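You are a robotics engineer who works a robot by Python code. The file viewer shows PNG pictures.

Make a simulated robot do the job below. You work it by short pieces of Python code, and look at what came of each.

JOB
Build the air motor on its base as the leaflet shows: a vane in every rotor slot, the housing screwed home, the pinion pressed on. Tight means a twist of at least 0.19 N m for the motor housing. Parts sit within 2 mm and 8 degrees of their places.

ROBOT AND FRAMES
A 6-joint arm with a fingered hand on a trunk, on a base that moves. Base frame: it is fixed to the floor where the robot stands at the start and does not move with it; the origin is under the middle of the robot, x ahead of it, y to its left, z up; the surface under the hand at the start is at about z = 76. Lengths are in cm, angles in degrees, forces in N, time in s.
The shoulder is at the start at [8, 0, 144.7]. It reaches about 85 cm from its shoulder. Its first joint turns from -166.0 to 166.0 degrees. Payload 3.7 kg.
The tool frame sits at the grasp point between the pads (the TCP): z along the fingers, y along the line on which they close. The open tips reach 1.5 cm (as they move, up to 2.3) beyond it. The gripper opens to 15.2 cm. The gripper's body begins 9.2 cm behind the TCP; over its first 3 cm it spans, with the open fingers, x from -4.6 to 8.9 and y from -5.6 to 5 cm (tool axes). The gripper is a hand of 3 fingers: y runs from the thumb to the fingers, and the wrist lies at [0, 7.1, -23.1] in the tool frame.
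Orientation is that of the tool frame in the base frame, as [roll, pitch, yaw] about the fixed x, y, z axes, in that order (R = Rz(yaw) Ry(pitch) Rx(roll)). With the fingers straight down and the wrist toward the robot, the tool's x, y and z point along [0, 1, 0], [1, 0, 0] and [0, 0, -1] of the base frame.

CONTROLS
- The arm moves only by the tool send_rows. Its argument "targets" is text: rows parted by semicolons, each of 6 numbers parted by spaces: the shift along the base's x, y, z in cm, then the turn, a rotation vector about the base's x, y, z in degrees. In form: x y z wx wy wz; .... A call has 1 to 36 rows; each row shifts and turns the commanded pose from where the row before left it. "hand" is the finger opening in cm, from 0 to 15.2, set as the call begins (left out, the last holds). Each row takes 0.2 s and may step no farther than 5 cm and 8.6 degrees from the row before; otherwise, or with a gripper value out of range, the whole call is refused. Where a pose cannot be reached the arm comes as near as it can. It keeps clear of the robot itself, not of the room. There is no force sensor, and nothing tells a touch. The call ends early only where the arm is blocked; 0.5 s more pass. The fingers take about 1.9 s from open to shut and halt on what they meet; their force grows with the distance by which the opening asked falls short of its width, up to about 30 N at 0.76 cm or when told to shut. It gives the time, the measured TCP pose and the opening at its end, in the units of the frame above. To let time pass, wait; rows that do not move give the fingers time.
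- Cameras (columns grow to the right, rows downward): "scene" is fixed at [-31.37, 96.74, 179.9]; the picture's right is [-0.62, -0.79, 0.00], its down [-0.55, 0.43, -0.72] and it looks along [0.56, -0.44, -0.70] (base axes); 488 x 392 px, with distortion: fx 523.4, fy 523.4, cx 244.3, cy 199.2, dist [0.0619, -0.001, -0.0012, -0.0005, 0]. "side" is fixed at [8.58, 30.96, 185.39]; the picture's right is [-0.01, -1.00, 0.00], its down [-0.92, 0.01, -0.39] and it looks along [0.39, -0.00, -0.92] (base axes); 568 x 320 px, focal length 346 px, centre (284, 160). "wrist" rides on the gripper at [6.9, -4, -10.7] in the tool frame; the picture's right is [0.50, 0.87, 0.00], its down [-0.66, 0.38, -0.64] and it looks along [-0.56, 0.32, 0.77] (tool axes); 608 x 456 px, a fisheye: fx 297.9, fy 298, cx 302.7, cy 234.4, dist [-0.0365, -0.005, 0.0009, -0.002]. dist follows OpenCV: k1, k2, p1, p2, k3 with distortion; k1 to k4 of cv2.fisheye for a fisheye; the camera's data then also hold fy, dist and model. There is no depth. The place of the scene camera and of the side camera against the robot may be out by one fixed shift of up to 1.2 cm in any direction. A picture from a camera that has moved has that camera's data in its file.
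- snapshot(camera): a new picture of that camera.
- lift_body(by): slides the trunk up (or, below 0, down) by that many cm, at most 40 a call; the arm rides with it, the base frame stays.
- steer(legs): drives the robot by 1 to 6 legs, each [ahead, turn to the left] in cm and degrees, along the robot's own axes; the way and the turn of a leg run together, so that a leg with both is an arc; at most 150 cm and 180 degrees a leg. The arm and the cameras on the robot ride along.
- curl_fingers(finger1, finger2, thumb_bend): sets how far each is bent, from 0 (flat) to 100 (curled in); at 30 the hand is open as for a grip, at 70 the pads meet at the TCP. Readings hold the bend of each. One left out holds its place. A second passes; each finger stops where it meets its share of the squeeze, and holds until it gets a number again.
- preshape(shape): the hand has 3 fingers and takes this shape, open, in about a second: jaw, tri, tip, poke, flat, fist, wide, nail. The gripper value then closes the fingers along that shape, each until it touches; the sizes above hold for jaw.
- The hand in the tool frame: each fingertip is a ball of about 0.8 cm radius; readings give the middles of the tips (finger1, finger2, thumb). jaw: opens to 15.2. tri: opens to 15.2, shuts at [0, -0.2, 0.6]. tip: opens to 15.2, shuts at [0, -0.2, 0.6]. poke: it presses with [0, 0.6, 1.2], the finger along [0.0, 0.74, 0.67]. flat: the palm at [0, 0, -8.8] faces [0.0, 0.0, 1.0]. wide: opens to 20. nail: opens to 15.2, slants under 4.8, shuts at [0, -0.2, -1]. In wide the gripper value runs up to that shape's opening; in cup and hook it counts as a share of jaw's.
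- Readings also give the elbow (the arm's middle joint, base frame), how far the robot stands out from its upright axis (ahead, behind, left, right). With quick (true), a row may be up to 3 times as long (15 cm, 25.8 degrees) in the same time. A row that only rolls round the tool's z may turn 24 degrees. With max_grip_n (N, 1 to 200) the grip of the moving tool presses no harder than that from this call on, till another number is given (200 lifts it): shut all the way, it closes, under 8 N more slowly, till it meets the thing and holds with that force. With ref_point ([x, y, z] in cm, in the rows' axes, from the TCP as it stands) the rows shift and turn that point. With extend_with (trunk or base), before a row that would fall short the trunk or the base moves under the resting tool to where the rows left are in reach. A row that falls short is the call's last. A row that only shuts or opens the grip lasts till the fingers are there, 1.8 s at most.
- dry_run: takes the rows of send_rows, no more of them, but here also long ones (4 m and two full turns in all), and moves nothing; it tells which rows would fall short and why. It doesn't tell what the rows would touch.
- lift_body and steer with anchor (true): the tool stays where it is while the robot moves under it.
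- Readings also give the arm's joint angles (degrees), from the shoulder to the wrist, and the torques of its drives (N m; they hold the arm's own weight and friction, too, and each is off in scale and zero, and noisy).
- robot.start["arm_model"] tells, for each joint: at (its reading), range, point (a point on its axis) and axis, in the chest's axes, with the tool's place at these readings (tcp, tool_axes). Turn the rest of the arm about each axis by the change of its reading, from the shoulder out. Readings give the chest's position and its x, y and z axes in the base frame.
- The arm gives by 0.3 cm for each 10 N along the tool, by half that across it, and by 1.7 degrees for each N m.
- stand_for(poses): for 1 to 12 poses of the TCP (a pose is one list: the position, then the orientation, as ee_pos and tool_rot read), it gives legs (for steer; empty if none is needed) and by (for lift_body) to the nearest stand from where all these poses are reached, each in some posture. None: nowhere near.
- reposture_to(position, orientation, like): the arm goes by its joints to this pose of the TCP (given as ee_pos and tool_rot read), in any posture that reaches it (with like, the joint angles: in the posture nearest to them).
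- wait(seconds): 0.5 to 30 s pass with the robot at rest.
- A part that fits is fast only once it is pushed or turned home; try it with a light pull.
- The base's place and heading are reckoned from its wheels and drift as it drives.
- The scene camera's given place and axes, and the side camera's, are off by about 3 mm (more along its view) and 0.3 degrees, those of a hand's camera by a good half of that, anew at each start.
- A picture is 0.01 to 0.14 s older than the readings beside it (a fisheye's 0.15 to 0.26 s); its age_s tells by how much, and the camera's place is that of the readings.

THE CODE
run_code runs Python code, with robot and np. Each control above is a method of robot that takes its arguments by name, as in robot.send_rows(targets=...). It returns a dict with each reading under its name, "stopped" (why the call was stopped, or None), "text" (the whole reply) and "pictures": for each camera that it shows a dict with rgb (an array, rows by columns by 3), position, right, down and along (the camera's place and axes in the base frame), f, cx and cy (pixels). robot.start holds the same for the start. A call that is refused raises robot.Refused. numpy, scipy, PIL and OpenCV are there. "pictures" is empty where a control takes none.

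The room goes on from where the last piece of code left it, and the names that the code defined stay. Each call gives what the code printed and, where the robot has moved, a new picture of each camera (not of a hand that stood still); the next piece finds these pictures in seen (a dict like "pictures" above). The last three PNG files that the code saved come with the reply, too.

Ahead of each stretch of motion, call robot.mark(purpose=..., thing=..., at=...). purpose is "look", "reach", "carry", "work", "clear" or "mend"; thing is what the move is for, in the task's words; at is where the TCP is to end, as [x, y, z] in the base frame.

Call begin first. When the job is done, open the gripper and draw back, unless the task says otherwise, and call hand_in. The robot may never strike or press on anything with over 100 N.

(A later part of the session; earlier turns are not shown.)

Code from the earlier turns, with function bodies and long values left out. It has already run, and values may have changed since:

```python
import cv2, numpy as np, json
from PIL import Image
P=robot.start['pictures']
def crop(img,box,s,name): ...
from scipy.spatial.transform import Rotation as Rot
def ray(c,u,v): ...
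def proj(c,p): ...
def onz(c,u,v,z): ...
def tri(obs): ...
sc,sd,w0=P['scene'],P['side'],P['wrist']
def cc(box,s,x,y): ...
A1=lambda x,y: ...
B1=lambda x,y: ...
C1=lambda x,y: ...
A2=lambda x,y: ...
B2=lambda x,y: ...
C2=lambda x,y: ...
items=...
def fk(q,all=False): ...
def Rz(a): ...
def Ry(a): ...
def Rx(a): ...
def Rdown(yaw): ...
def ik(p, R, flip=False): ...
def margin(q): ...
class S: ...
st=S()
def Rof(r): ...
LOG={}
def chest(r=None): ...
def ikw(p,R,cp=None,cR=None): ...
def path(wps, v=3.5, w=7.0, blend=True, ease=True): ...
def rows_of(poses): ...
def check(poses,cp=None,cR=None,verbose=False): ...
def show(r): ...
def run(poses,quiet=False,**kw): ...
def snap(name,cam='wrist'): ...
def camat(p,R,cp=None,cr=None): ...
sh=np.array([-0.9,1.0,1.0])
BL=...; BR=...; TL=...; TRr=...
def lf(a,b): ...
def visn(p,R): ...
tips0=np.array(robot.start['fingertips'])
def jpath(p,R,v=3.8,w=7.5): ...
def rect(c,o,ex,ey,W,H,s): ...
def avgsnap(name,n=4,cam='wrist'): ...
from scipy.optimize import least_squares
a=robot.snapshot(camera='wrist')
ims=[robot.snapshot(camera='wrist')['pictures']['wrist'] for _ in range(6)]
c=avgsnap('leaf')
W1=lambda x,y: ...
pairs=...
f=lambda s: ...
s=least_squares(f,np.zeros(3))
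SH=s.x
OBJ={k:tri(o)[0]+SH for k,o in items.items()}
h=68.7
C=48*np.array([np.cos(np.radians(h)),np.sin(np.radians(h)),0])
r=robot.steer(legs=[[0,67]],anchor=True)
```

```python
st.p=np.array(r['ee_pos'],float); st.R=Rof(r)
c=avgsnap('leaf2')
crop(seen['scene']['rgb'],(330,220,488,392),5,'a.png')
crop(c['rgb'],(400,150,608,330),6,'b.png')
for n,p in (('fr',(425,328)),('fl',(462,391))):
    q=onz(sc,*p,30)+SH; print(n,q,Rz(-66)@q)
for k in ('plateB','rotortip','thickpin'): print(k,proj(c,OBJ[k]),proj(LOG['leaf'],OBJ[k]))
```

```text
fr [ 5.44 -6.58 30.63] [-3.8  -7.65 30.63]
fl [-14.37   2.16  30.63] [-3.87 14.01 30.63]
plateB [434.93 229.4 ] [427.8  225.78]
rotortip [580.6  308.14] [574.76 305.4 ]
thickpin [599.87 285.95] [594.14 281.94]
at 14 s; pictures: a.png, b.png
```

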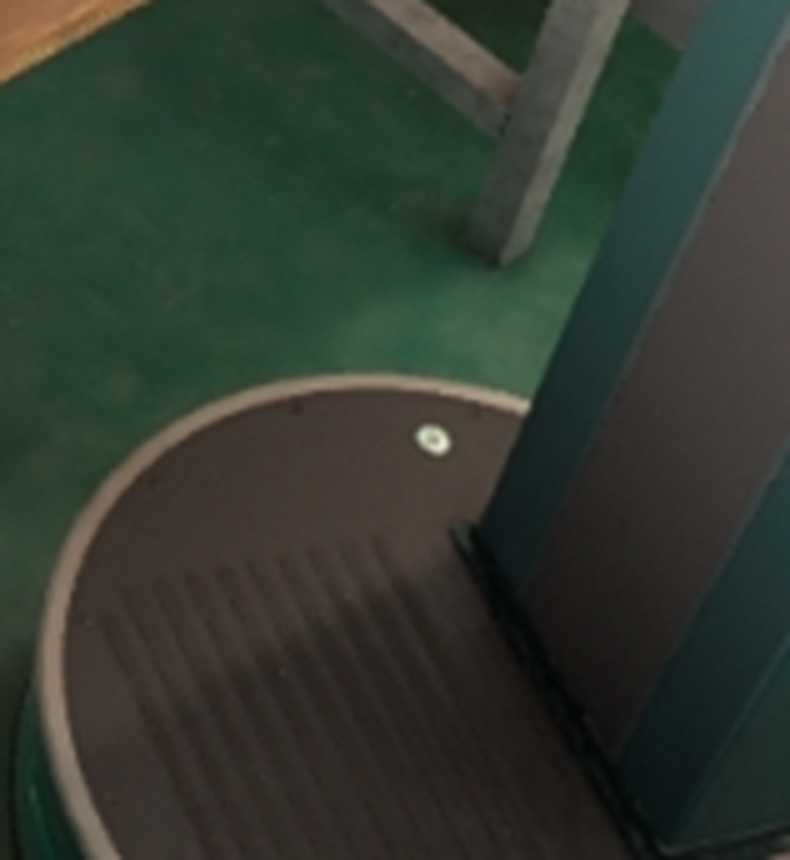

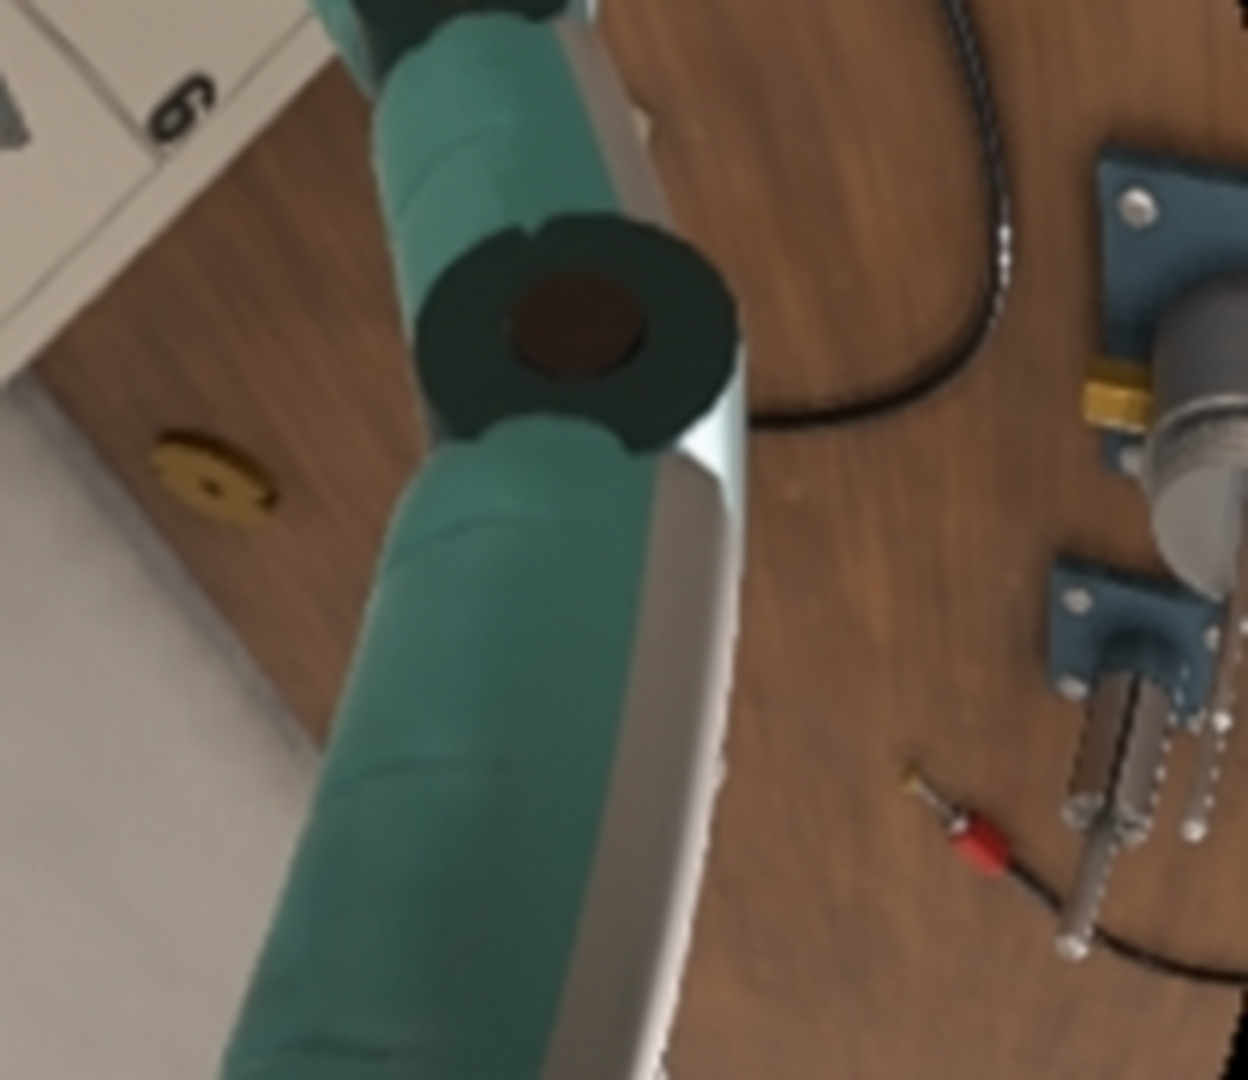

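```python
TLm=tri([(sc,177.5,91.5),(sd,265,62)])[0]+SH; BLm=tri([(sc,216.5,191),(sd,272,145.5)])[0]+SH; print(TLm,BLm,proj(c,TLm),proj(c,BLm))
BL,BR,TL,TRr=[x-sh+SH for x in (BL,BR,TL,TRr)]
LF=np.array([lf(a,b) for a in np.linspace(0,1,86) for b in np.linspace(0,1,62)])
T=st.p+tips0@st.R.T; print(T)
for turn in (0,3,5):
    dm=[]
    for s in np.arange(0,46.1,1.):
        a=turn*s/46; C=s*np.array([np.cos(np.radians(66+a/2)),np.sin(np.radians(66+a/2)),0])
        dm.append(np.linalg.norm(LF[:,None]-(T@Rz(a).T+C)[None],axis=2).min(0))
    print(turn,np.min(dm,0),C,C+8*np.array([np.cos(np.radians(66+turn)),np.sin(np.radians(66+turn)),0]),C+Rz(66+turn)@[-6.5,-10.5,0], Rz(turn)@st.p+C)
```

```text
[ 74.73  36.57 102.64] [60.07 35.39 75.93] [301.47 304.96] [486.26 121.52]
[[ 51.63  24.09  91.09]
 [ 60.71  27.67 102.03]
 [ 58.12  13.79  98.98]]
0 [9.48 8.04 3.76] [18.71 42.02  0.  ] [21.96 49.33  0.  ] [25.66 31.81  0.  ] [75.04 63.89 97.8 ]
3 [10.29  8.73  5.02] [17.6 42.5  0. ] [20.47 49.97  0.  ] [25.08 32.67  0.  ] [72.71 67.29 97.8 ]
5 [10.78  9.12  5.75] [16.86 42.8   0.  ] [19.46 50.36  0.  ] [24.67 33.23  0.  ] [71.07 69.5  97.8 ]
at 14 s; pictures: none, as the robot has not moved
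```

```python
r=robot.steer(legs=[[46.5,1.5]]); st.r=r; print(r['text'])
st.p=np.array(r['ee_pos'],float); st.R=Rof(r)
c=avgsnap('drive1')
for k in ('plateB','cyl','rotortip','thickpin'): print(k,proj(c,OBJ[k]))
```

```text
clock: 16.8
ee_pos: [74.21, 67.85, 98.08]
tool_rot: [-163.1, 47.9, -156.1]
gripper_width: 15.19
shape: jaw
bend: [30.0, 30.0, 30.0]
fingertips: [[7.35, 4.18, 0.69], [-7.31, 4.12, 0.58], [0.02, -8.33, 0.69]]
joint angles: [33.7, 18.5, 0.0, 74.6, -67.2, -77.2, -45.9]
joint torques: [0.2, 14.68, -0.24, 5.61, -1.29, 0.3, 0.02]
elbow: [33.57, 59.39, 113.72]
trunk travel left (down, up): [-80.7, 3.3]
robot x, y, heading: [19.26, 43.65, 68.4]
stands out: [51.3, 26.8, 30.4, 48.8]
chest position: [18.85, 43.72, 144.65]
chest axes: [[0.3704, 0.9289, 0.0011], [-0.9289, 0.3704, 0.0001], [-0.0004, -0.0011, 1.0]]
plateB [332.55  -3.34]
cyl [466.14  66.18]
rotortip [368.19 184.11]
thickpin [-47.96 904.19]
at 17 s; pictures: scene, wrist, side
```

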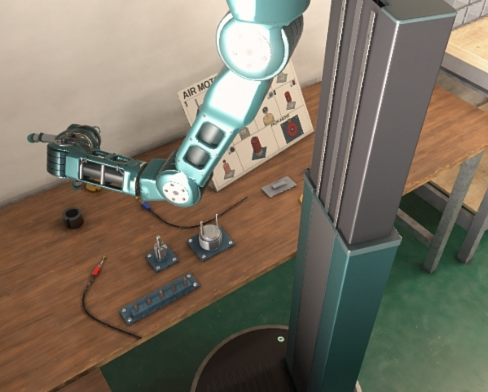

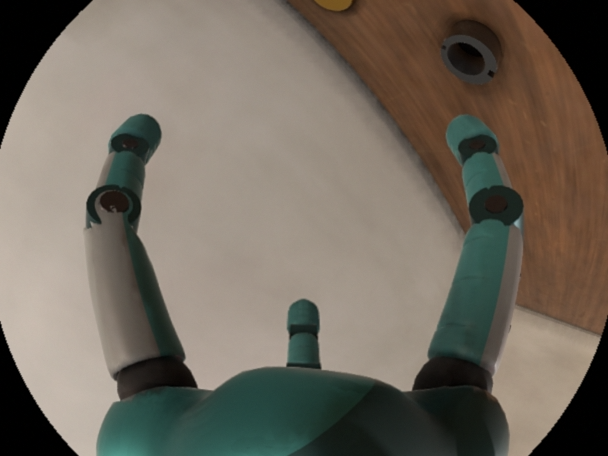

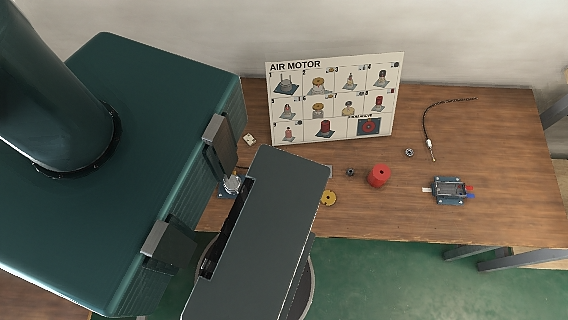

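```python
sd2=LOG.get('sd2') or dict(sd)
crop(seen['side']['rgb'],(480,60,568,200),7,'a.png')
crop(P['scene']['rgb'],(360,30,488,130),8,'b.png')
crop(c['rgb'],(270,0,530,130),5,'c.png')
```

```text
at 17 s; pictures: a.png, b.png, c.png
```

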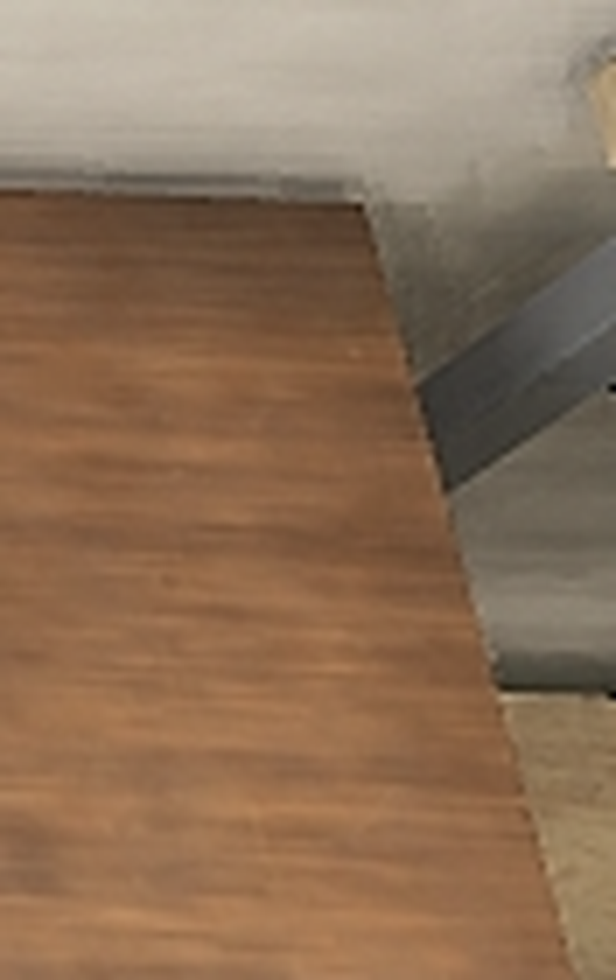

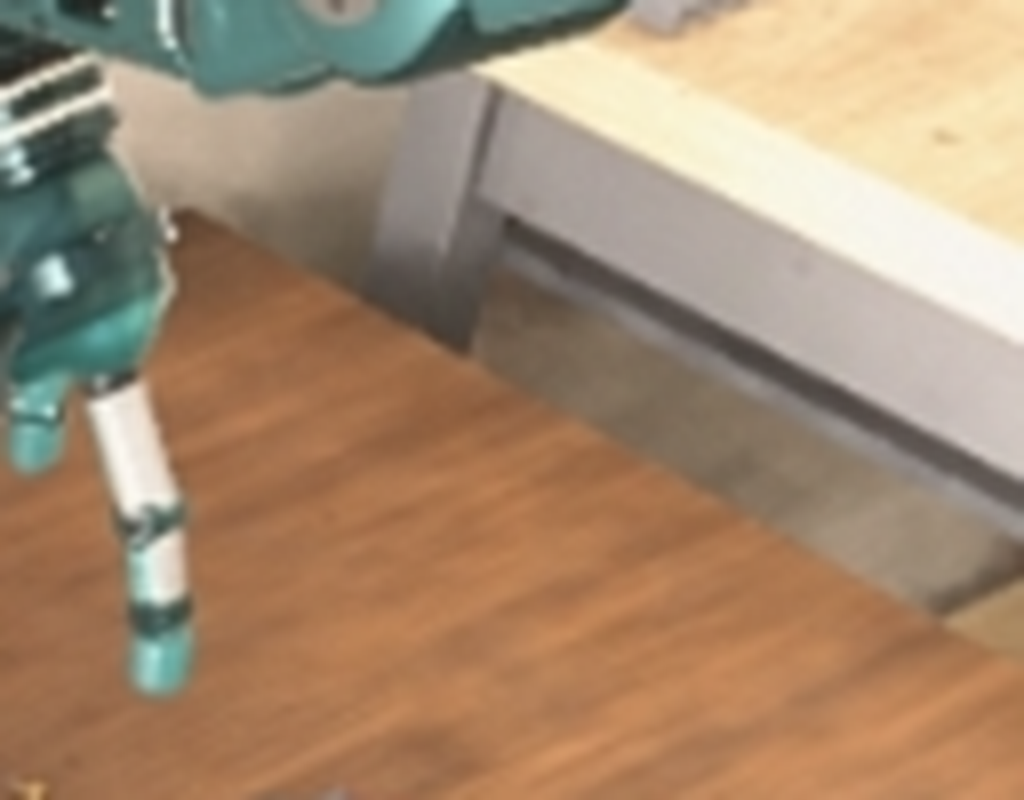

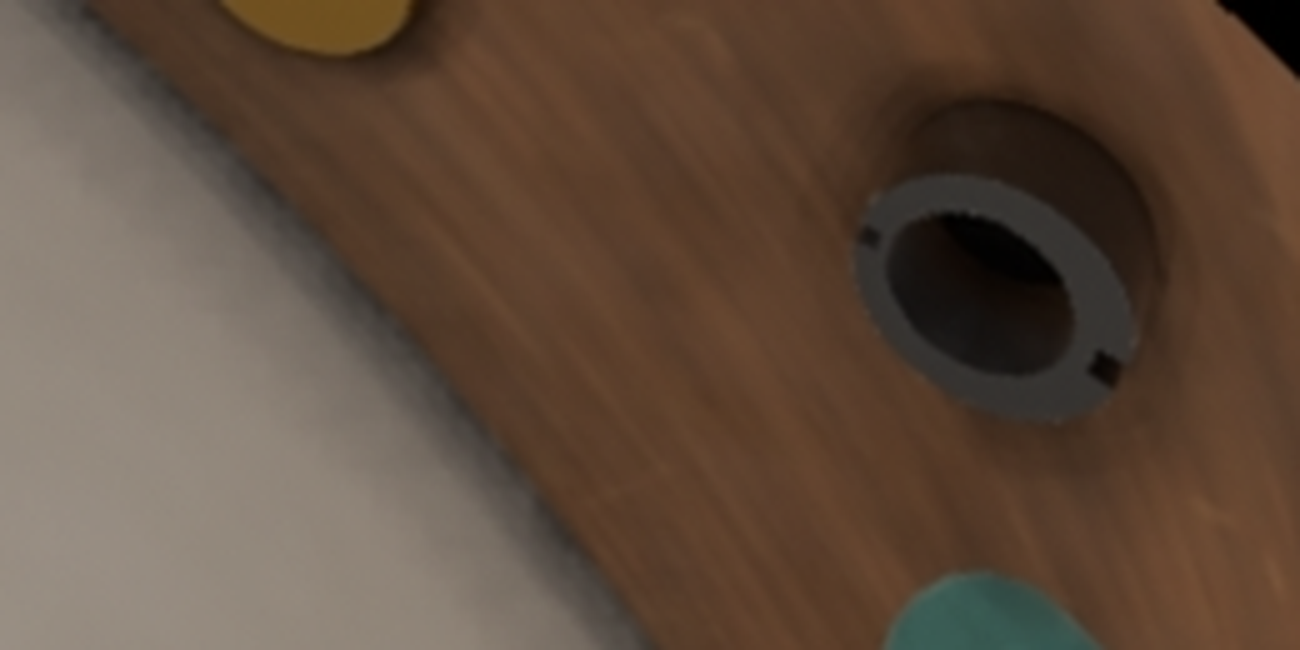

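```python
wa=onz(sd,*cc((480,60),7,560,690),-0.6)+SH; wb=onz(sc,*cc((360,30),8,980,595),-0.6)+SH
wc=onz(c,[520,603],[307,333],0); wd=onz(LOG['leaf'],[515,588],[339,367],0)
print(wa,wb,wc,wd)
print('back edge',onz(c,[288,350,398],[0,62,129],75.6), 'cyl',onz(c,*cc((270,0),5,995,297),79.2))
for q in [wa,wb,*wc,*wd]: print(q[0]+(62-q[1])*np.tan(np.radians(3.6)))
print(onz(c,*cc((270,0),5,1105,368),79.2)-onz(c,*cc((270,0),5,870,238),79.2))
```

```text
[  85.67 -130.33    0.03] [  89.58 -178.72    0.03] [[156.42 399.09   0.  ]
 [ 36.09 391.89   0.  ]] [[181.82 523.42  -0.  ]
 [ 21.69 526.35   0.  ]]
back edge [[89.95 58.7  75.6 ]
 [90.4  69.72 75.6 ]
 [91.91 81.75 75.6 ]] cyl [73.82 72.15 79.2 ]
97.76563539679722
104.72334772781578
135.21675082396058
15.339512192674654
152.78668498276443
-7.522988583151147
[-2.91  3.31  0.  ]
at 17 s; pictures: none, as the robot has not moved
```

```python
print('plateB rim',onz(c,*cc((270,0),5,np.array([235,280,335,385,412]),np.array([12,44,56,42,8])),76.3))
tgt=np.array([82.6,61.2,112.5]); Rt=Rdown(-127)
print(ikw([83.6,61.2,112.5],Rt),ikw([83.6,61.2,115],Rt))
for H in (144.7,147.5):
  for z in (88.5,82.5): print(H,z,ikw([44.5,47.7,z],Rdown(-204),np.array([18.85,43.72,H]),chest()[1]))
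ps=path([([77,65.5,105],Ry(-22)@Rdown(-143)),(tgt,Rt)]); m=check(ps,verbose=True)
print(max((a+tips0@b.T)[:,0].max() for a,b in ps[:7]))
```

```text
plateB rim [[86.25 61.25 76.3 ]
 [86.03 62.46 76.3 ]
 [85.11 63.4  76.3 ]
 [83.75 63.76 76.3 ]
 [82.51 63.48 76.3 ]]
[  53.97   62.09    0.     43.64  -30.71  -79.7  -130.25] [  53.96   63.49    0.     46.03  -30.41  -82.96 -132.2 ]
144.7 88.5 [  61.61   -6.95    0.    107.    -38.5  -117.17  -72.2 ]
144.7 82.5 [  61.62   -6.24    0.     93.22  -35.33 -106.69  -63.76]
147.5 88.5 [  61.61   -6.91    0.    100.88  -36.79 -112.35  -68.12]
147.5 82.5 [  61.63   -5.1     0.     85.81  -34.43 -101.55  -60.07]
[74.44 67.66 98.64] [ 34.64  19.01   0.    76.64 -65.39 -77.09 -51.43] 37.9
[74.94 67.23 99.9 ] [ 36.61  20.59   0.    79.76 -61.5  -77.33 -63.06] 37.7
[ 75.45  66.81 101.15] [ 38.46  22.87   0.    81.56 -57.72 -78.19 -73.96] 36.8
[ 75.96  66.38 102.41] [ 40.16  25.73   0.    82.1  -54.2  -79.52 -84.07] 35.5
[ 76.46  65.95 103.67] [ 41.69  29.06   0.    81.43 -51.05 -81.15 -93.34] 33.9
[ 76.97  65.53 104.92] [  43.05   32.78    0.     79.61  -48.32  -82.87 -101.75] 32.1
[ 78.22  64.56 106.64] [  45.92   37.52    0.     76.76  -43.52  -83.74 -110.56] 31.3
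[ 79.53  63.56 108.39] [  48.61   42.97    0.     71.93  -39.01  -84.47 -118.31] 30.5
[ 80.84  62.55 110.14] [  50.99   49.13    0.     64.81  -35.02  -84.67 -124.9 ] 30.3
[ 82.14  61.55 111.89] [  53.06   56.3     0.     54.66  -31.59  -83.68 -130.3 ] 31.3
[ 82.6  61.2 112.5] [  53.72   59.19    0.     50.04  -30.54  -82.83 -131.85] 32.0
83.59535033339282
at 17 s; pictures: none, as the robot has not moved
```

```python
robot.mark(purpose='reach',thing='first end plate',at=[83.8,61.3,78.0])
r=run(ps,hand=7.5); c=avgsnap('pB0')
```

```text
t 19.5 stopped None pos [82.64, 61.12, 112.51] rot [-179.9, -0.2, -126.9] w 7.37 bend [51.0, 51.0, 50.0]
  tips [[3.95, 2.33, 0.63], [-3.9, 2.17, 0.67], [-0.07, -4.58, 0.59]] q [53.8, 59.2, 0.0, 50.2, -30.5, -82.9, -132.2] tq [0.11, 25.36, -0.39, 5.62, -0.79, 0.45, -0.07] chest [18.87, 43.91, 144.78] [19.26, 43.65, 68.3]
  err [ 0.04 -0.08  0.01] [-0.22  0.04  0.1 ]
at 20 s; pictures: scene, wrist, side
```

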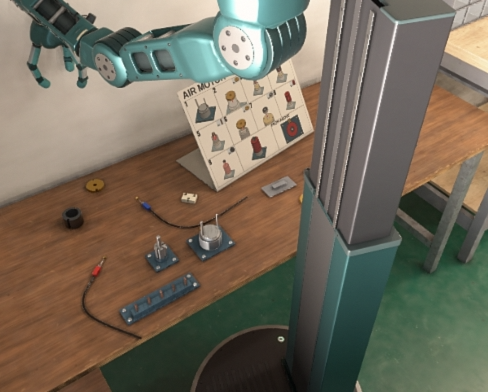

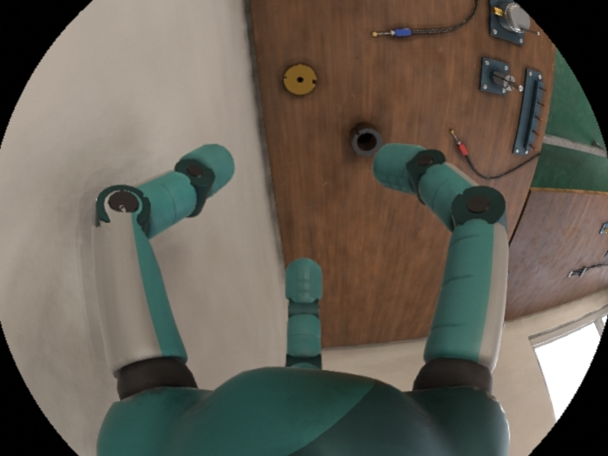

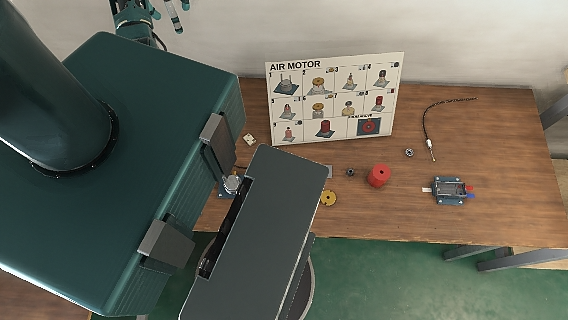

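```python
from scipy.ndimage import gaussian_filter, map_coordinates
def rectg(c,G):
    uv=proj(c,G).astype(np.float32); im=c.get('f32',c['rgb'].astype(np.float32))
    return cv2.remap(im,uv[...,0],uv[...,1],cv2.INTER_CUBIC),uv
def avgfixed(cam,n=12):
    ims=[robot.snapshot(camera=cam)['pictures'][cam] for _ in range(n)]
    c=dict(ims[0]); c['f32']=np.mean([i['rgb'].astype(np.float32) for i in ims],0); c['rgb']=np.round(c['f32']).astype(np.uint8); c['position']=c['position']+SH; return c
pB0=avgsnap('pB0',12); d1=LOG['drive1']
scs=dict(sc); scs['position']=sc['position']+SH; sds=dict(sd); sds['position']=sd['position']+SH
print('edge',onz(pB0,[247,256,272],[2,95,200],75.6))
def wallgrid(d,y0=45,y1=105,z0=80,z1=108,s=0.25):
    ys=np.arange(y1,y0,-s); zs=np.arange(z1,z0,-s); Y,Z=np.meshgrid(ys,zs)
    return np.stack([90.1+d+(Y-62)*0.0629,Y,Z],-1)
def bp(c,G):
    im,uv=rectg(c,G); g=np.log(np.maximum(im.mean(-1),1)); 
    ok=(uv[...,0]>3)&(uv[...,0]<c['rgb'].shape[1]-4)&(uv[...,1]>3)&(uv[...,1]<c['rgb'].shape[0]-4)&(im[...,0]>im[...,1])&(im[...,0]<im[...,1]*1.25)&(im.mean(-1)>70)
    ok=cv2.erode(ok.astype(np.uint8),np.ones((13,13)))>0
    w=ok.astype(float); f=lambda s:gaussian_filter(g*w,s)/np.maximum(gaussian_filter(w,s),1e-3)
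    return (f(2)-f(8))*w,cv2.erode(ok.astype(np.uint8),np.ones((9,9)))>0
for a,b,n in ((d1,scs,'d1-sc'),(d1,sds,'d1-sd'),(scs,sds,'sc-sd'),(d1,LOG['leaf2'],'d1-leaf'),(d1,pB0,'d1-pB0')):
    o=[]
    for d in np.arange(-2,10.1,1):
        G=wallgrid(d); (x,m1),(y,m2)=bp(a,G),bp(b,G); m=m1&m2
        o.append(np.corrcoef(x[m],y[m])[0,1] if m.sum()>100 else np.nan)
    print(n,np.array(o),m.sum())
G=wallgrid(2); Image.fromarray(np.clip(np.vstack([np.hstack([bp(k,G)[0] for k in (d1,scs)]),np.hstack([bp(k,G)[0] for k in (sds,pB0)])])*8000+128,0,255).astype(np.uint8)).resize((1200,560)).save('a.png')
```

```text
edge [[89.36 46.89 75.6 ]
 [90.44 62.98 75.6 ]
 [91.27 83.56 75.6 ]]
d1-sc [ 0.85  0.76  0.6   0.63  0.67  0.62  0.49  0.3   0.13 -0.   -0.07 -0.07 -0.07] 9137
d1-sd [ 0.85  0.69  0.6   0.73  0.59  0.16 -0.21 -0.22 -0.09  0.1   0.17  0.11  0.1 ] 15835
sc-sd [ 0.86  0.77  0.72  0.83  0.79  0.56  0.27  0.16  0.02 -0.11 -0.25 -0.23 -0.09] 8824
d1-leaf [ 0.77  0.73  0.74  0.8   0.66  0.29  0.4   0.29  0.23  0.21  0.12  0.07 -0.  ] 18223
d1-pB0 [-0.06  0.11  0.63  0.01  0.1  -0.17  0.02  0.    0.01  0.02  0.04  0.    0.01] 13204
at 20 s; pictures: a.png
```

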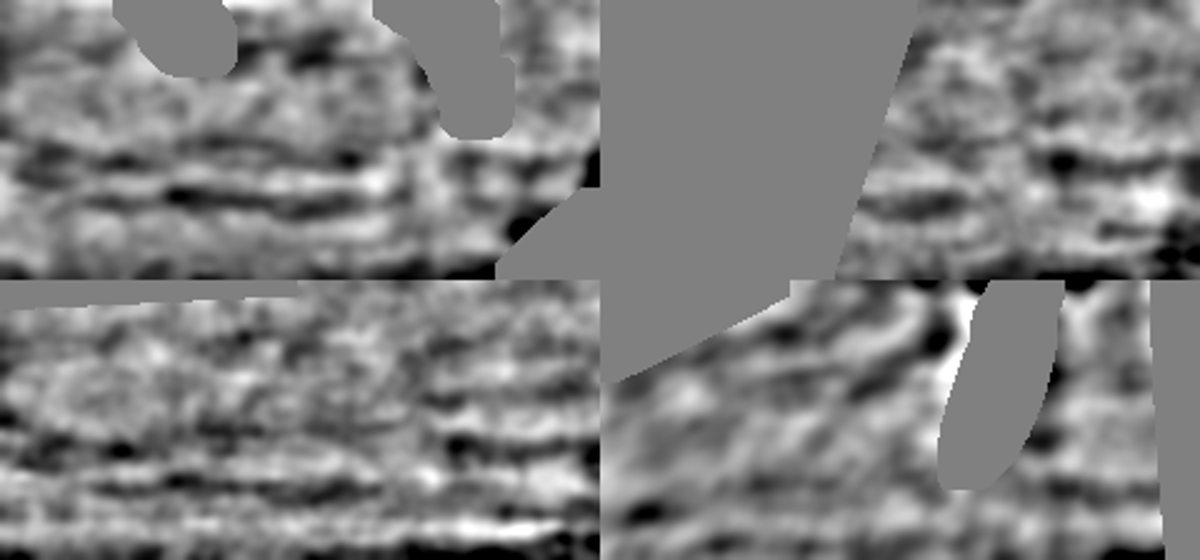

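```python
for a,b,n in ((d1,pB0,'d1-pB0'),(LOG['leaf2'],pB0,'leaf-pB0')):
    o=[]
    for d in np.arange(-0.6,1.01,0.2):
        G=wallgrid(d,z0=84); (x,m1),(y,m2)=bp(a,G),bp(b,G); m=m1&m2
        o.append(np.corrcoef(x[m],y[m])[0,1] if m.sum()>100 else np.nan)
    print(n,np.array(o),m.sum())
ct=camat([0,0,0],np.eye(3))
def onplane(c,u,v,n,d0):
    d=ray(c,u,v); o=c['position']; n=np.array(n,float)
    return o+d*((d0-o@n)/(d@n))[...,None]
crop(pB0['rgb'],(80,130,260,400),4.5,'a.png'); crop(w0['rgb'],(70,100,250,400),4,'b.png')
for x in (0.9,1.1,1.3): print(x,'cur',onplane(ct,[122,194],[201,172],[1,0,0],x),'open',onplane(ct,[114,128],[201,145],[1,0,0],x))
print('tips',proj(ct,pB0['tips']),proj(ct,tips0))
print('sil',onplane(ct,[96,93,112],[205,260,360],[1,0,0],0.5))
```

```text
d1-pB0 [ 0.25  0.22  0.27  0.43  0.53  0.45  0.23  0.03 -0.07] 12632
leaf-pB0 [0.16 0.12 0.14 0.28 0.46 0.53 0.42 0.22 0.05] 11425
0.9 cur [[ 0.9  -6.48 -4.62]
 [ 0.9  -5.01 -1.81]] open [[ 0.9  -6.69 -4.76]
 [ 0.9  -7.78 -1.91]]
1.1 cur [[ 1.1  -6.39 -4.83]
 [ 1.1  -4.98 -2.11]] open [[ 1.1  -6.6  -4.96]
 [ 1.1  -7.65 -2.21]]
1.3 cur [[ 1.3  -6.31 -5.04]
 [ 1.3  -4.94 -2.41]] open [[ 1.3  -6.51 -5.16]
 [ 1.3  -7.52 -2.51]]
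tips [[395.19 166.29]
 [302.49 272.34]
 [212.34 167.22]] [[467.78 131.78]
 [302.28 313.26]
 [141.56 133.2 ]]
sil [[ 0.5  -7.28 -4.83]
 [ 0.5  -6.36 -6.59]
 [ 0.5  -4.92 -8.77]]
at 20 s; pictures: a.png, b.png
```

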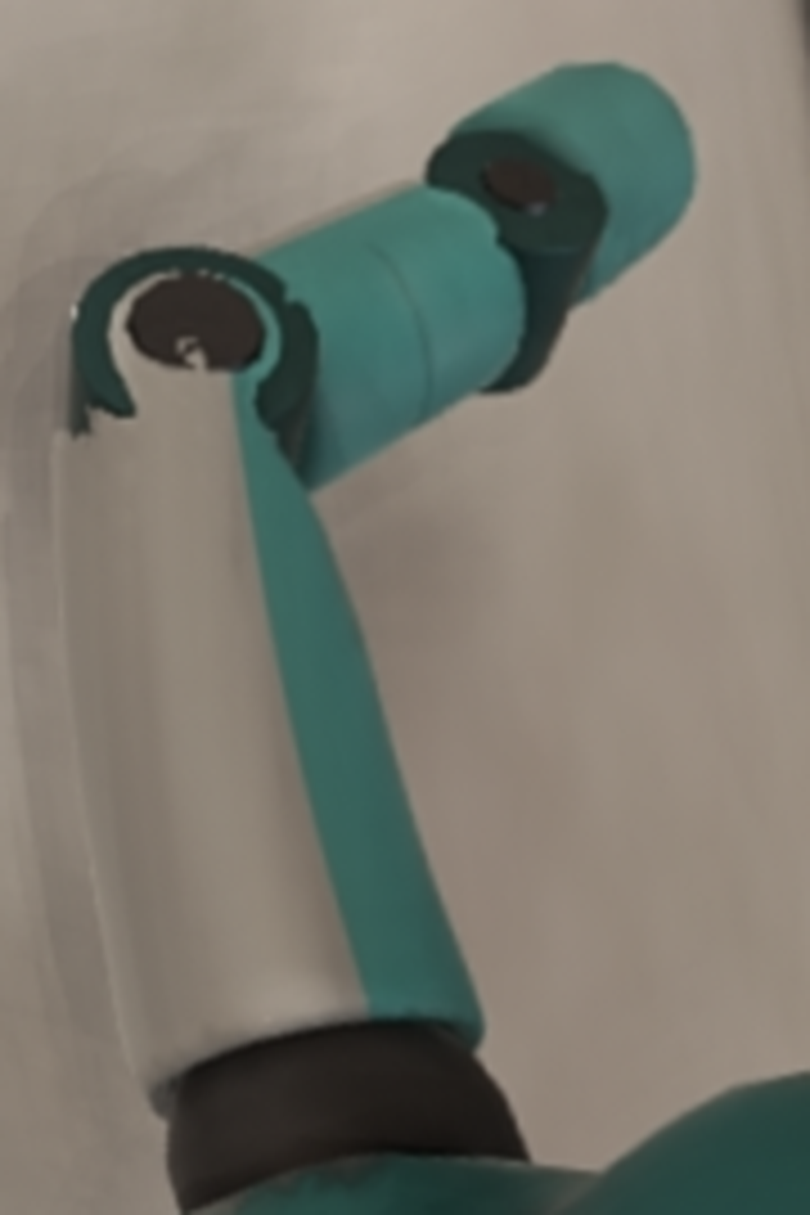

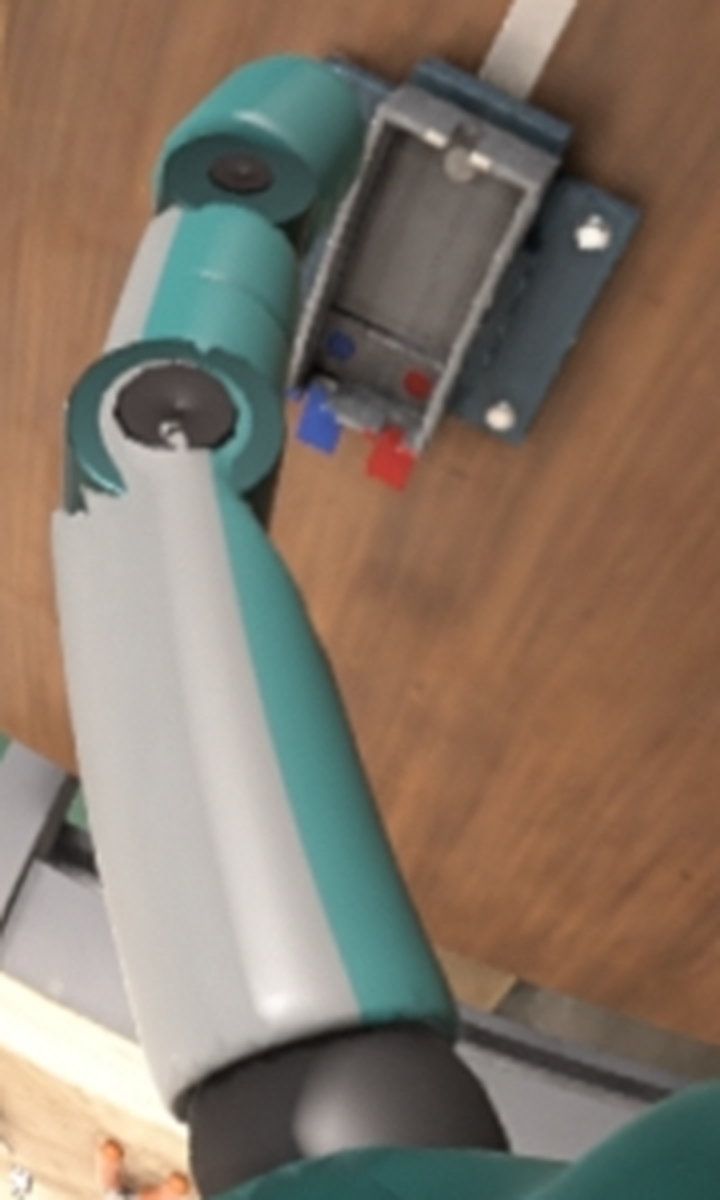

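```python
def after(r):
    st.r=r; show(r)
r=robot.lift_body(by=-27); after(r)
st.p=st.p+[0,0,-27]; print('err',np.array(r['ee_pos'])-st.p, Rot.from_matrix(Rof(r)@st.R.T).as_rotvec(degrees=True))
c=avgsnap('pB1')
def topview(c,ctr,z,half=4,s=100):
    # x up, y to the left
    return rect(c,[ctr[0]+half,ctr[1]+half,z],[0,-1,0],[-1,0,0],2*half,2*half,s)
def grid(im,ctr,half,s,step=1.0):
    im=im.copy(); n=im.shape[0]
    for k in np.arange(np.ceil((ctr[0]-half)/step)*step,ctr[0]+half,step):
        v=int(round((ctr[0]+half-k)*s-.5)); cv2.line(im,(0,v),(12,v),(0,255,255),1); cv2.putText(im,'%g'%round(k,2),(14,v+4),0,0.4,(0,255,255),1)
    for k in np.arange(np.ceil((ctr[1]-half)/step)*step,ctr[1]+half,step):
        u=int(round((ctr[1]+half-k)*s-.5)); cv2.line(im,(u,0),(u,12),(0,255,255),1); cv2.putText(im,'%g'%round(k,2),(u-8,24),0,0.4,(0,255,255),1)
    return im
ctr=[83.8,61.3]
Image.fromarray(np.hstack([grid(topview(LOG[k],ctr,76.3,4,80),ctr,4,80) for k in ('pB0','pB1')])).save('a.png')
```

```text
t 23.2 stopped None pos [82.79, 61.33, 85.66] rot [-179.9, -0.1, -126.9] w 7.37 bend [51.0, 51.0, 50.0]
  tips [[3.95, 2.33, 0.63], [-3.9, 2.17, 0.67], [-0.07, -4.58, 0.59]] q [53.7, 59.2, 0.0, 49.9, -30.6, -82.6, -131.9] tq [0.14, 25.14, -0.29, 5.07, -0.68, 0.5, -0.06] chest [18.84, 43.76, 117.93] [19.26, 43.65, 68.3]
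err [0.19 0.13 0.16] [-0.14 -0.02  0.1 ]
at 23 s; pictures: scene, wrist, side, a.png
```

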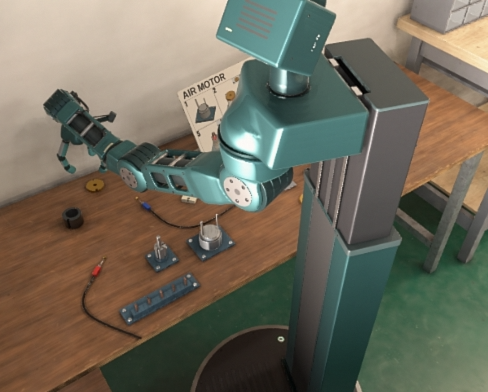

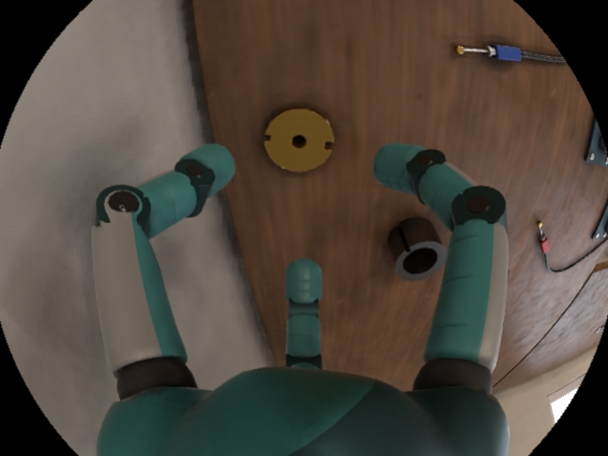

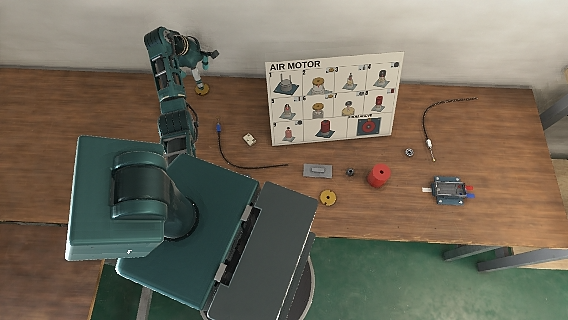

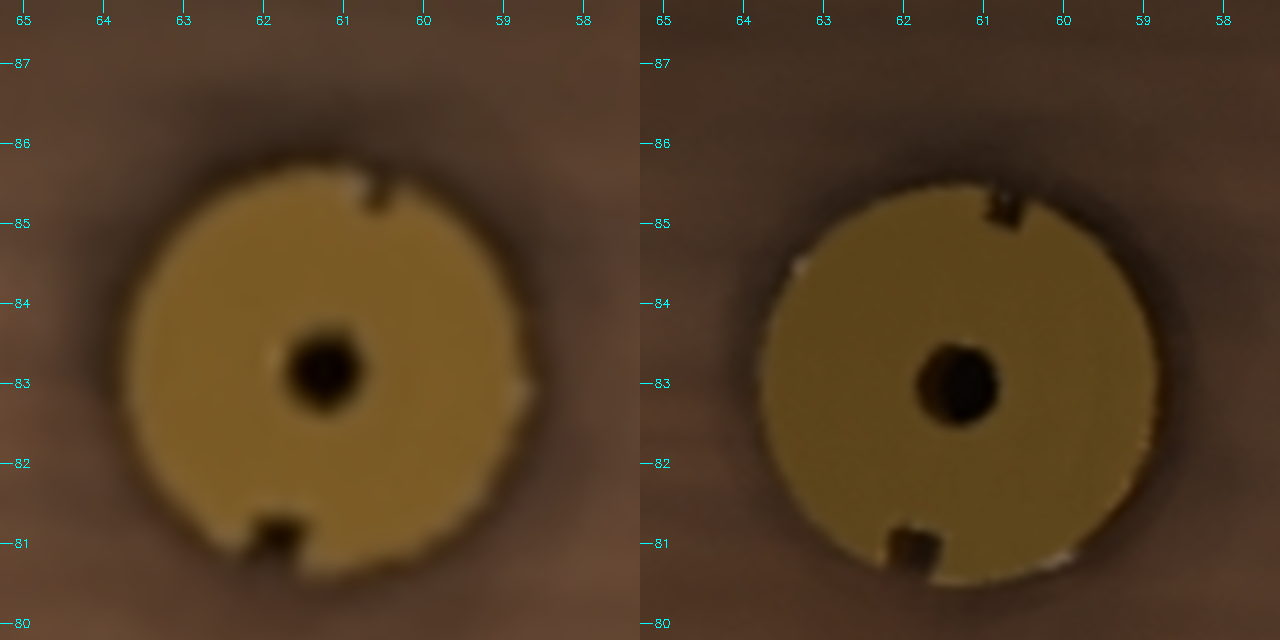

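```python
def sph_sil(c,p,r,n=72):
    d=np.array(p)-c['position']; L=np.linalg.norm(d); d=d/L
    a=np.cross(d,c['down']); a/=np.linalg.norm(a); b=np.cross(d,a); t=np.linspace(0,2*np.pi,n,endpoint=False)
    return c['position']+d*(L-r*r/L)+r*np.sqrt(1-r*r/L/L)*(np.cos(t)[:,None]*a+np.sin(t)[:,None]*b)
def zoom(c,box,s,curves=(),gain=1.0,pts=()):
    im=c.get('f32',c['rgb'].astype(np.float32))
    M=np.array([[s,0,-box[0]*s+(s-1)/2],[0,s,-box[1]*s+(s-1)/2]],float)
    out=cv2.warpAffine(im,M,(int((box[2]-box[0])*s),int((box[3]-box[1])*s)),flags=cv2.INTER_CUBIC)
    out=np.clip(out*gain,0,255).astype(np.uint8).copy()
    cols=[(255,0,0),(0,255,0),(0,128,255),(255,255,0),(255,0,255),(0,255,255)]
    for i,uv in enumerate(curves):
        q=np.array(uv)*s+M[:,2]
        cv2.polylines(out,[np.round(q*16).astype(np.int32)],False,cols[i%6],1,cv2.LINE_AA,4)
    for uv in pts:
        for q in np.atleast_2d(uv)*s+M[:,2]: cv2.circle(out,tuple(np.round(q*16).astype(int)),24,(255,0,255),-1,cv2.LINE_AA,4)
    return out
def save(im,n): Image.fromarray(im).save(n)
d1['tips']=tips0
rows=[]
for k in ('drive1','pB0'):
    c=LOG[k]; row=[]
    for t in c['tips']:
        u,v=np.round(proj(ct,t)).astype(int)
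        row.append(zoom(c,(u-36,v-32,u+36,v+32),6,[proj(ct,sph_sil(ct,t,0.8))],1.5))
    rows.append(np.hstack(row))
save(np.vstack(rows),'a.png')
```

```text
at 23 s; pictures: a.png
```

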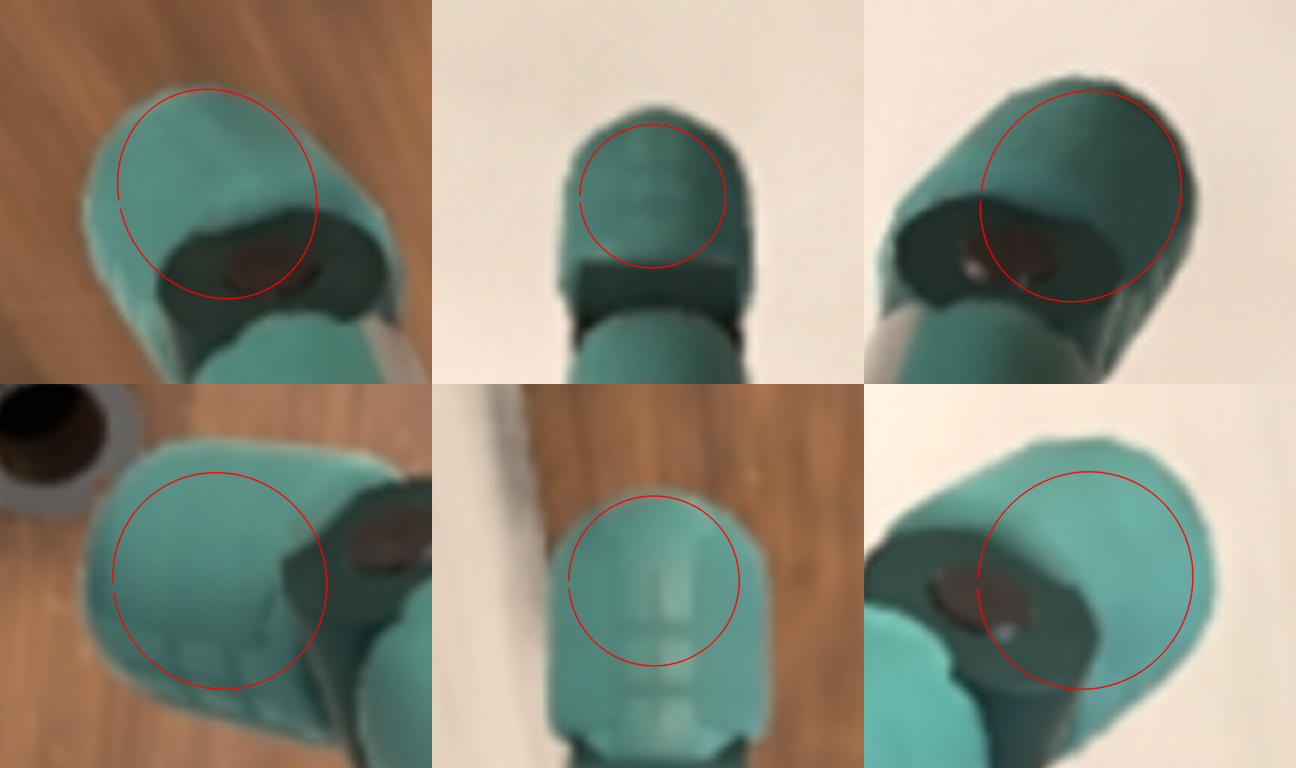

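```python
def sample(c,uv,ch=None):
    im=c.get('f32',c['rgb'].astype(np.float32))
    uv=np.array(uv,np.float32); sh=uv.shape[:-1]; u=uv.reshape(-1,2)
    out=np.stack([map_coordinates(im[...,k],[u[:,1],u[:,0]],order=3,mode='nearest') for k in range(3)],-1)
    return out.reshape(sh+(3,))
def edges(c,uv,nrm,feat,rng=3.0,sign=0,thr=0.0):
    # strongest edge of feat(rgb) along the normals; returns points, strength
    t=np.arange(-rng-1,rng+1.001,0.125)
    S_=feat(sample(c,uv[:,None,:]+t[None,:,None]*nrm[:,None,:]))
    g=np.gradient(gaussian_filter(S_,(0,3)),t,axis=1); g=np.abs(g) if sign==0 else g*sign
    gi=g.copy(); gi[:,np.abs(t)>rng]=-1e9; i=gi.argmax(1); k=np.arange(len(uv))
    y0,y1,y2=g[k,i-1],g[k,i],g[k,i+1]; den=y0-2*y1+y2; off=np.where(den<0,0.5*(y0-y2)/np.minimum(den,-1e-9),0)
    tt=t[i]+np.clip(off,-1,1)*0.125; ok=(np.abs(t[i])<rng-0.1)&(y1>thr)
    return uv+tt[:,None]*nrm,y1,ok
def circ(ctr,r,ang,R=None):
    a=np.radians(np.array(ang,float)); q=np.stack([np.cos(a),np.sin(a),0*a],-1)*r
    return np.array(ctr)+(q if R is None else q@R.T)
def circ_edges(c,ctr,r,ang,feat,rng=3,sign=0,thr=0,R=None):
    uv=proj(c,circ(ctr,r,ang,R)); tg=proj(c,circ(ctr,r,np.array(ang)+0.5,R))-uv; out=proj(c,circ(ctr,r+0.01,ang,R))-uv
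    n=np.stack([tg[:,1],-tg[:,0]],-1); n/=np.linalg.norm(n,axis=1,keepdims=True); n*=np.sign((n*out).sum(1))[:,None]
    return edges(c,uv,n,feat,rng,sign,thr)
def fitcirc(xy,r=None):
    x0=np.r_[xy.mean(0),np.linalg.norm(xy-xy.mean(0),axis=1).mean()]
    f=(lambda p:np.linalg.norm(xy-p[:2],axis=1)-p[2]) if r is None else (lambda p:np.r_[np.linalg.norm(xy-p[:2],axis=1)-r,p[2]-r])
    s=least_squares(f,x0,loss='soft_l1',f_scale=0.02); return s.x,np.median(np.abs(s.fun))
gray=lambda x:x.mean(-1); yel=lambda x:x[...,1]-x[...,2]
def tex(c,ctr,z,half,s,sg=0.15):
    xs=ctr[0]+half[0]-(np.arange(int(2*half[0]*s))+.5)/s; ys=ctr[1]+half[1]-(np.arange(int(2*half[1]*s))+.5)/s
    X,Y=np.meshgrid(xs,ys,indexing='ij'); im,uv=rectg(c,np.stack([X,Y,0*X+z],-1)); g=np.log(np.maximum(im.mean(-1),1))
    return (gaussian_filter(g,sg*s)-gaussian_filter(g,0.6*s)).astype(np.float32),im
for k in ('pB0','pB1'):
    c=LOG[k]; ctr=np.array([83.05,61.3,76.3]); ang=np.r_[np.arange(0,150,3),np.arange(180,330,3)]
    for it in range(2):
        e,s_,ok=circ_edges(c,ctr,2.5,ang,yel,sign=-1); x,res_=fitcirc(onz(c,e[ok,0],e[ok,1],76.3)[:,:2]); ctr[:2]=x[:2]
    print(k,np.round(x,3).tolist(),res_,c['position'])
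A,imA=tex(LOG['pB0'],[80,59],75.6,[8,7],20,0.12); B,imB=tex(LOG['pB1'],[80,59],75.6,[8,7],20,0.16)
X,Y=np.meshgrid(88-(np.arange(320)+.5)/20,66-(np.arange(280)+.5)/20,indexing='ij')
m=(np.hypot(X-83,Y-61.3)>4.6)&(np.hypot(X-72.5,Y-58)>0)&(Y>55.5)&(X<86.5)&~((X<79)&(Y>62.5))
Wm=np.eye(2,3,dtype=np.float32); cc_,Wm=cv2.findTransformECC(A,B,Wm,cv2.MOTION_AFFINE,(3,200,1e-7),m.astype(np.uint8),1); print(cc_,Wm.tolist())
save(np.hstack([np.clip(A*m*2500+128,0,255),np.clip(B*m*2500+128,0,255)]).astype(np.uint8),'a.png')
print('ball',tri([(LOG['pB0'],375,34),(LOG['pB1'],460,49.5)]))
```

```text
pB0 [83.169, 61.24, 2.489] 0.008592744921353646 [ 81.76  53.32 123.18]
pB1 [82.979, 61.306, 2.481] 0.007204914466615753 [81.73 53.38 96.29]
0.6885664067517813 [[0.42742854356765747, -0.04453474283218384, 96.89508819580078], [-0.036451179534196854, 0.9995594024658203, 9.44985580444336]]
ball (array([71.01, 54.49, 76.71]), [array([-0.  ,  0.46]), array([ 0.08, -0.99])])
at 23 s; pictures: a.png
```

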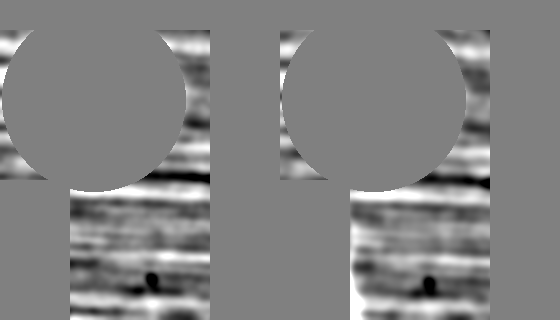

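```python
r=robot.lift_body(by=-6.2); after(r)
st.p=st.p+[0,0,-6.2]; print('err',np.array(r['ee_pos'])-st.p, Rot.from_matrix(Rof(r)@st.R.T).as_rotvec(degrees=True))
c=avgsnap('pB2')
for k in ('pB2',):
    c=LOG[k]; ctr=np.array([83.0,61.3,76.2]); ang=np.r_[np.arange(0,150,3),np.arange(180,330,3)]
    for it in range(2):
        e,s_,ok=circ_edges(c,ctr,2.5,ang,yel,sign=-1,rng=4); x,res_=fitcirc(onz(c,e[ok,0],e[ok,1],76.2)[:,:2]); ctr[:2]=x[:2]
    print(k,np.round(x,3).tolist(),res_,c['position'])
save(zoom(c,(220,130,390,290),6,[proj(c,circ(ctr,x[2],np.arange(0,361,3))),proj(c,circ(ctr-[0,0,0.7],x[2],np.arange(200,341,3)))],1.8),'a.png')
```

```text
t 24.5 stopped None pos [82.72, 61.3, 79.4] rot [-179.9, -0.1, -126.9] w 7.37 bend [51.0, 51.0, 50.0]
  tips [[3.95, 2.33, 0.63], [-3.9, 2.17, 0.67], [-0.07, -4.58, 0.59]] q [53.7, 59.2, 0.0, 50.3, -30.6, -83.0, -132.1] tq [0.02, 25.23, -0.38, 5.13, -0.66, 0.54, -0.07] chest [18.9, 43.74, 111.4] [19.26, 43.65, 68.3]
err [0.12 0.1  0.1 ] [-0.14 -0.02  0.1 ]
pB2 [83.065, 61.471, 2.534] 0.008420344166768068 [81.74 53.39 90.12]
at 25 s; pictures: scene, wrist, side, a.png
```

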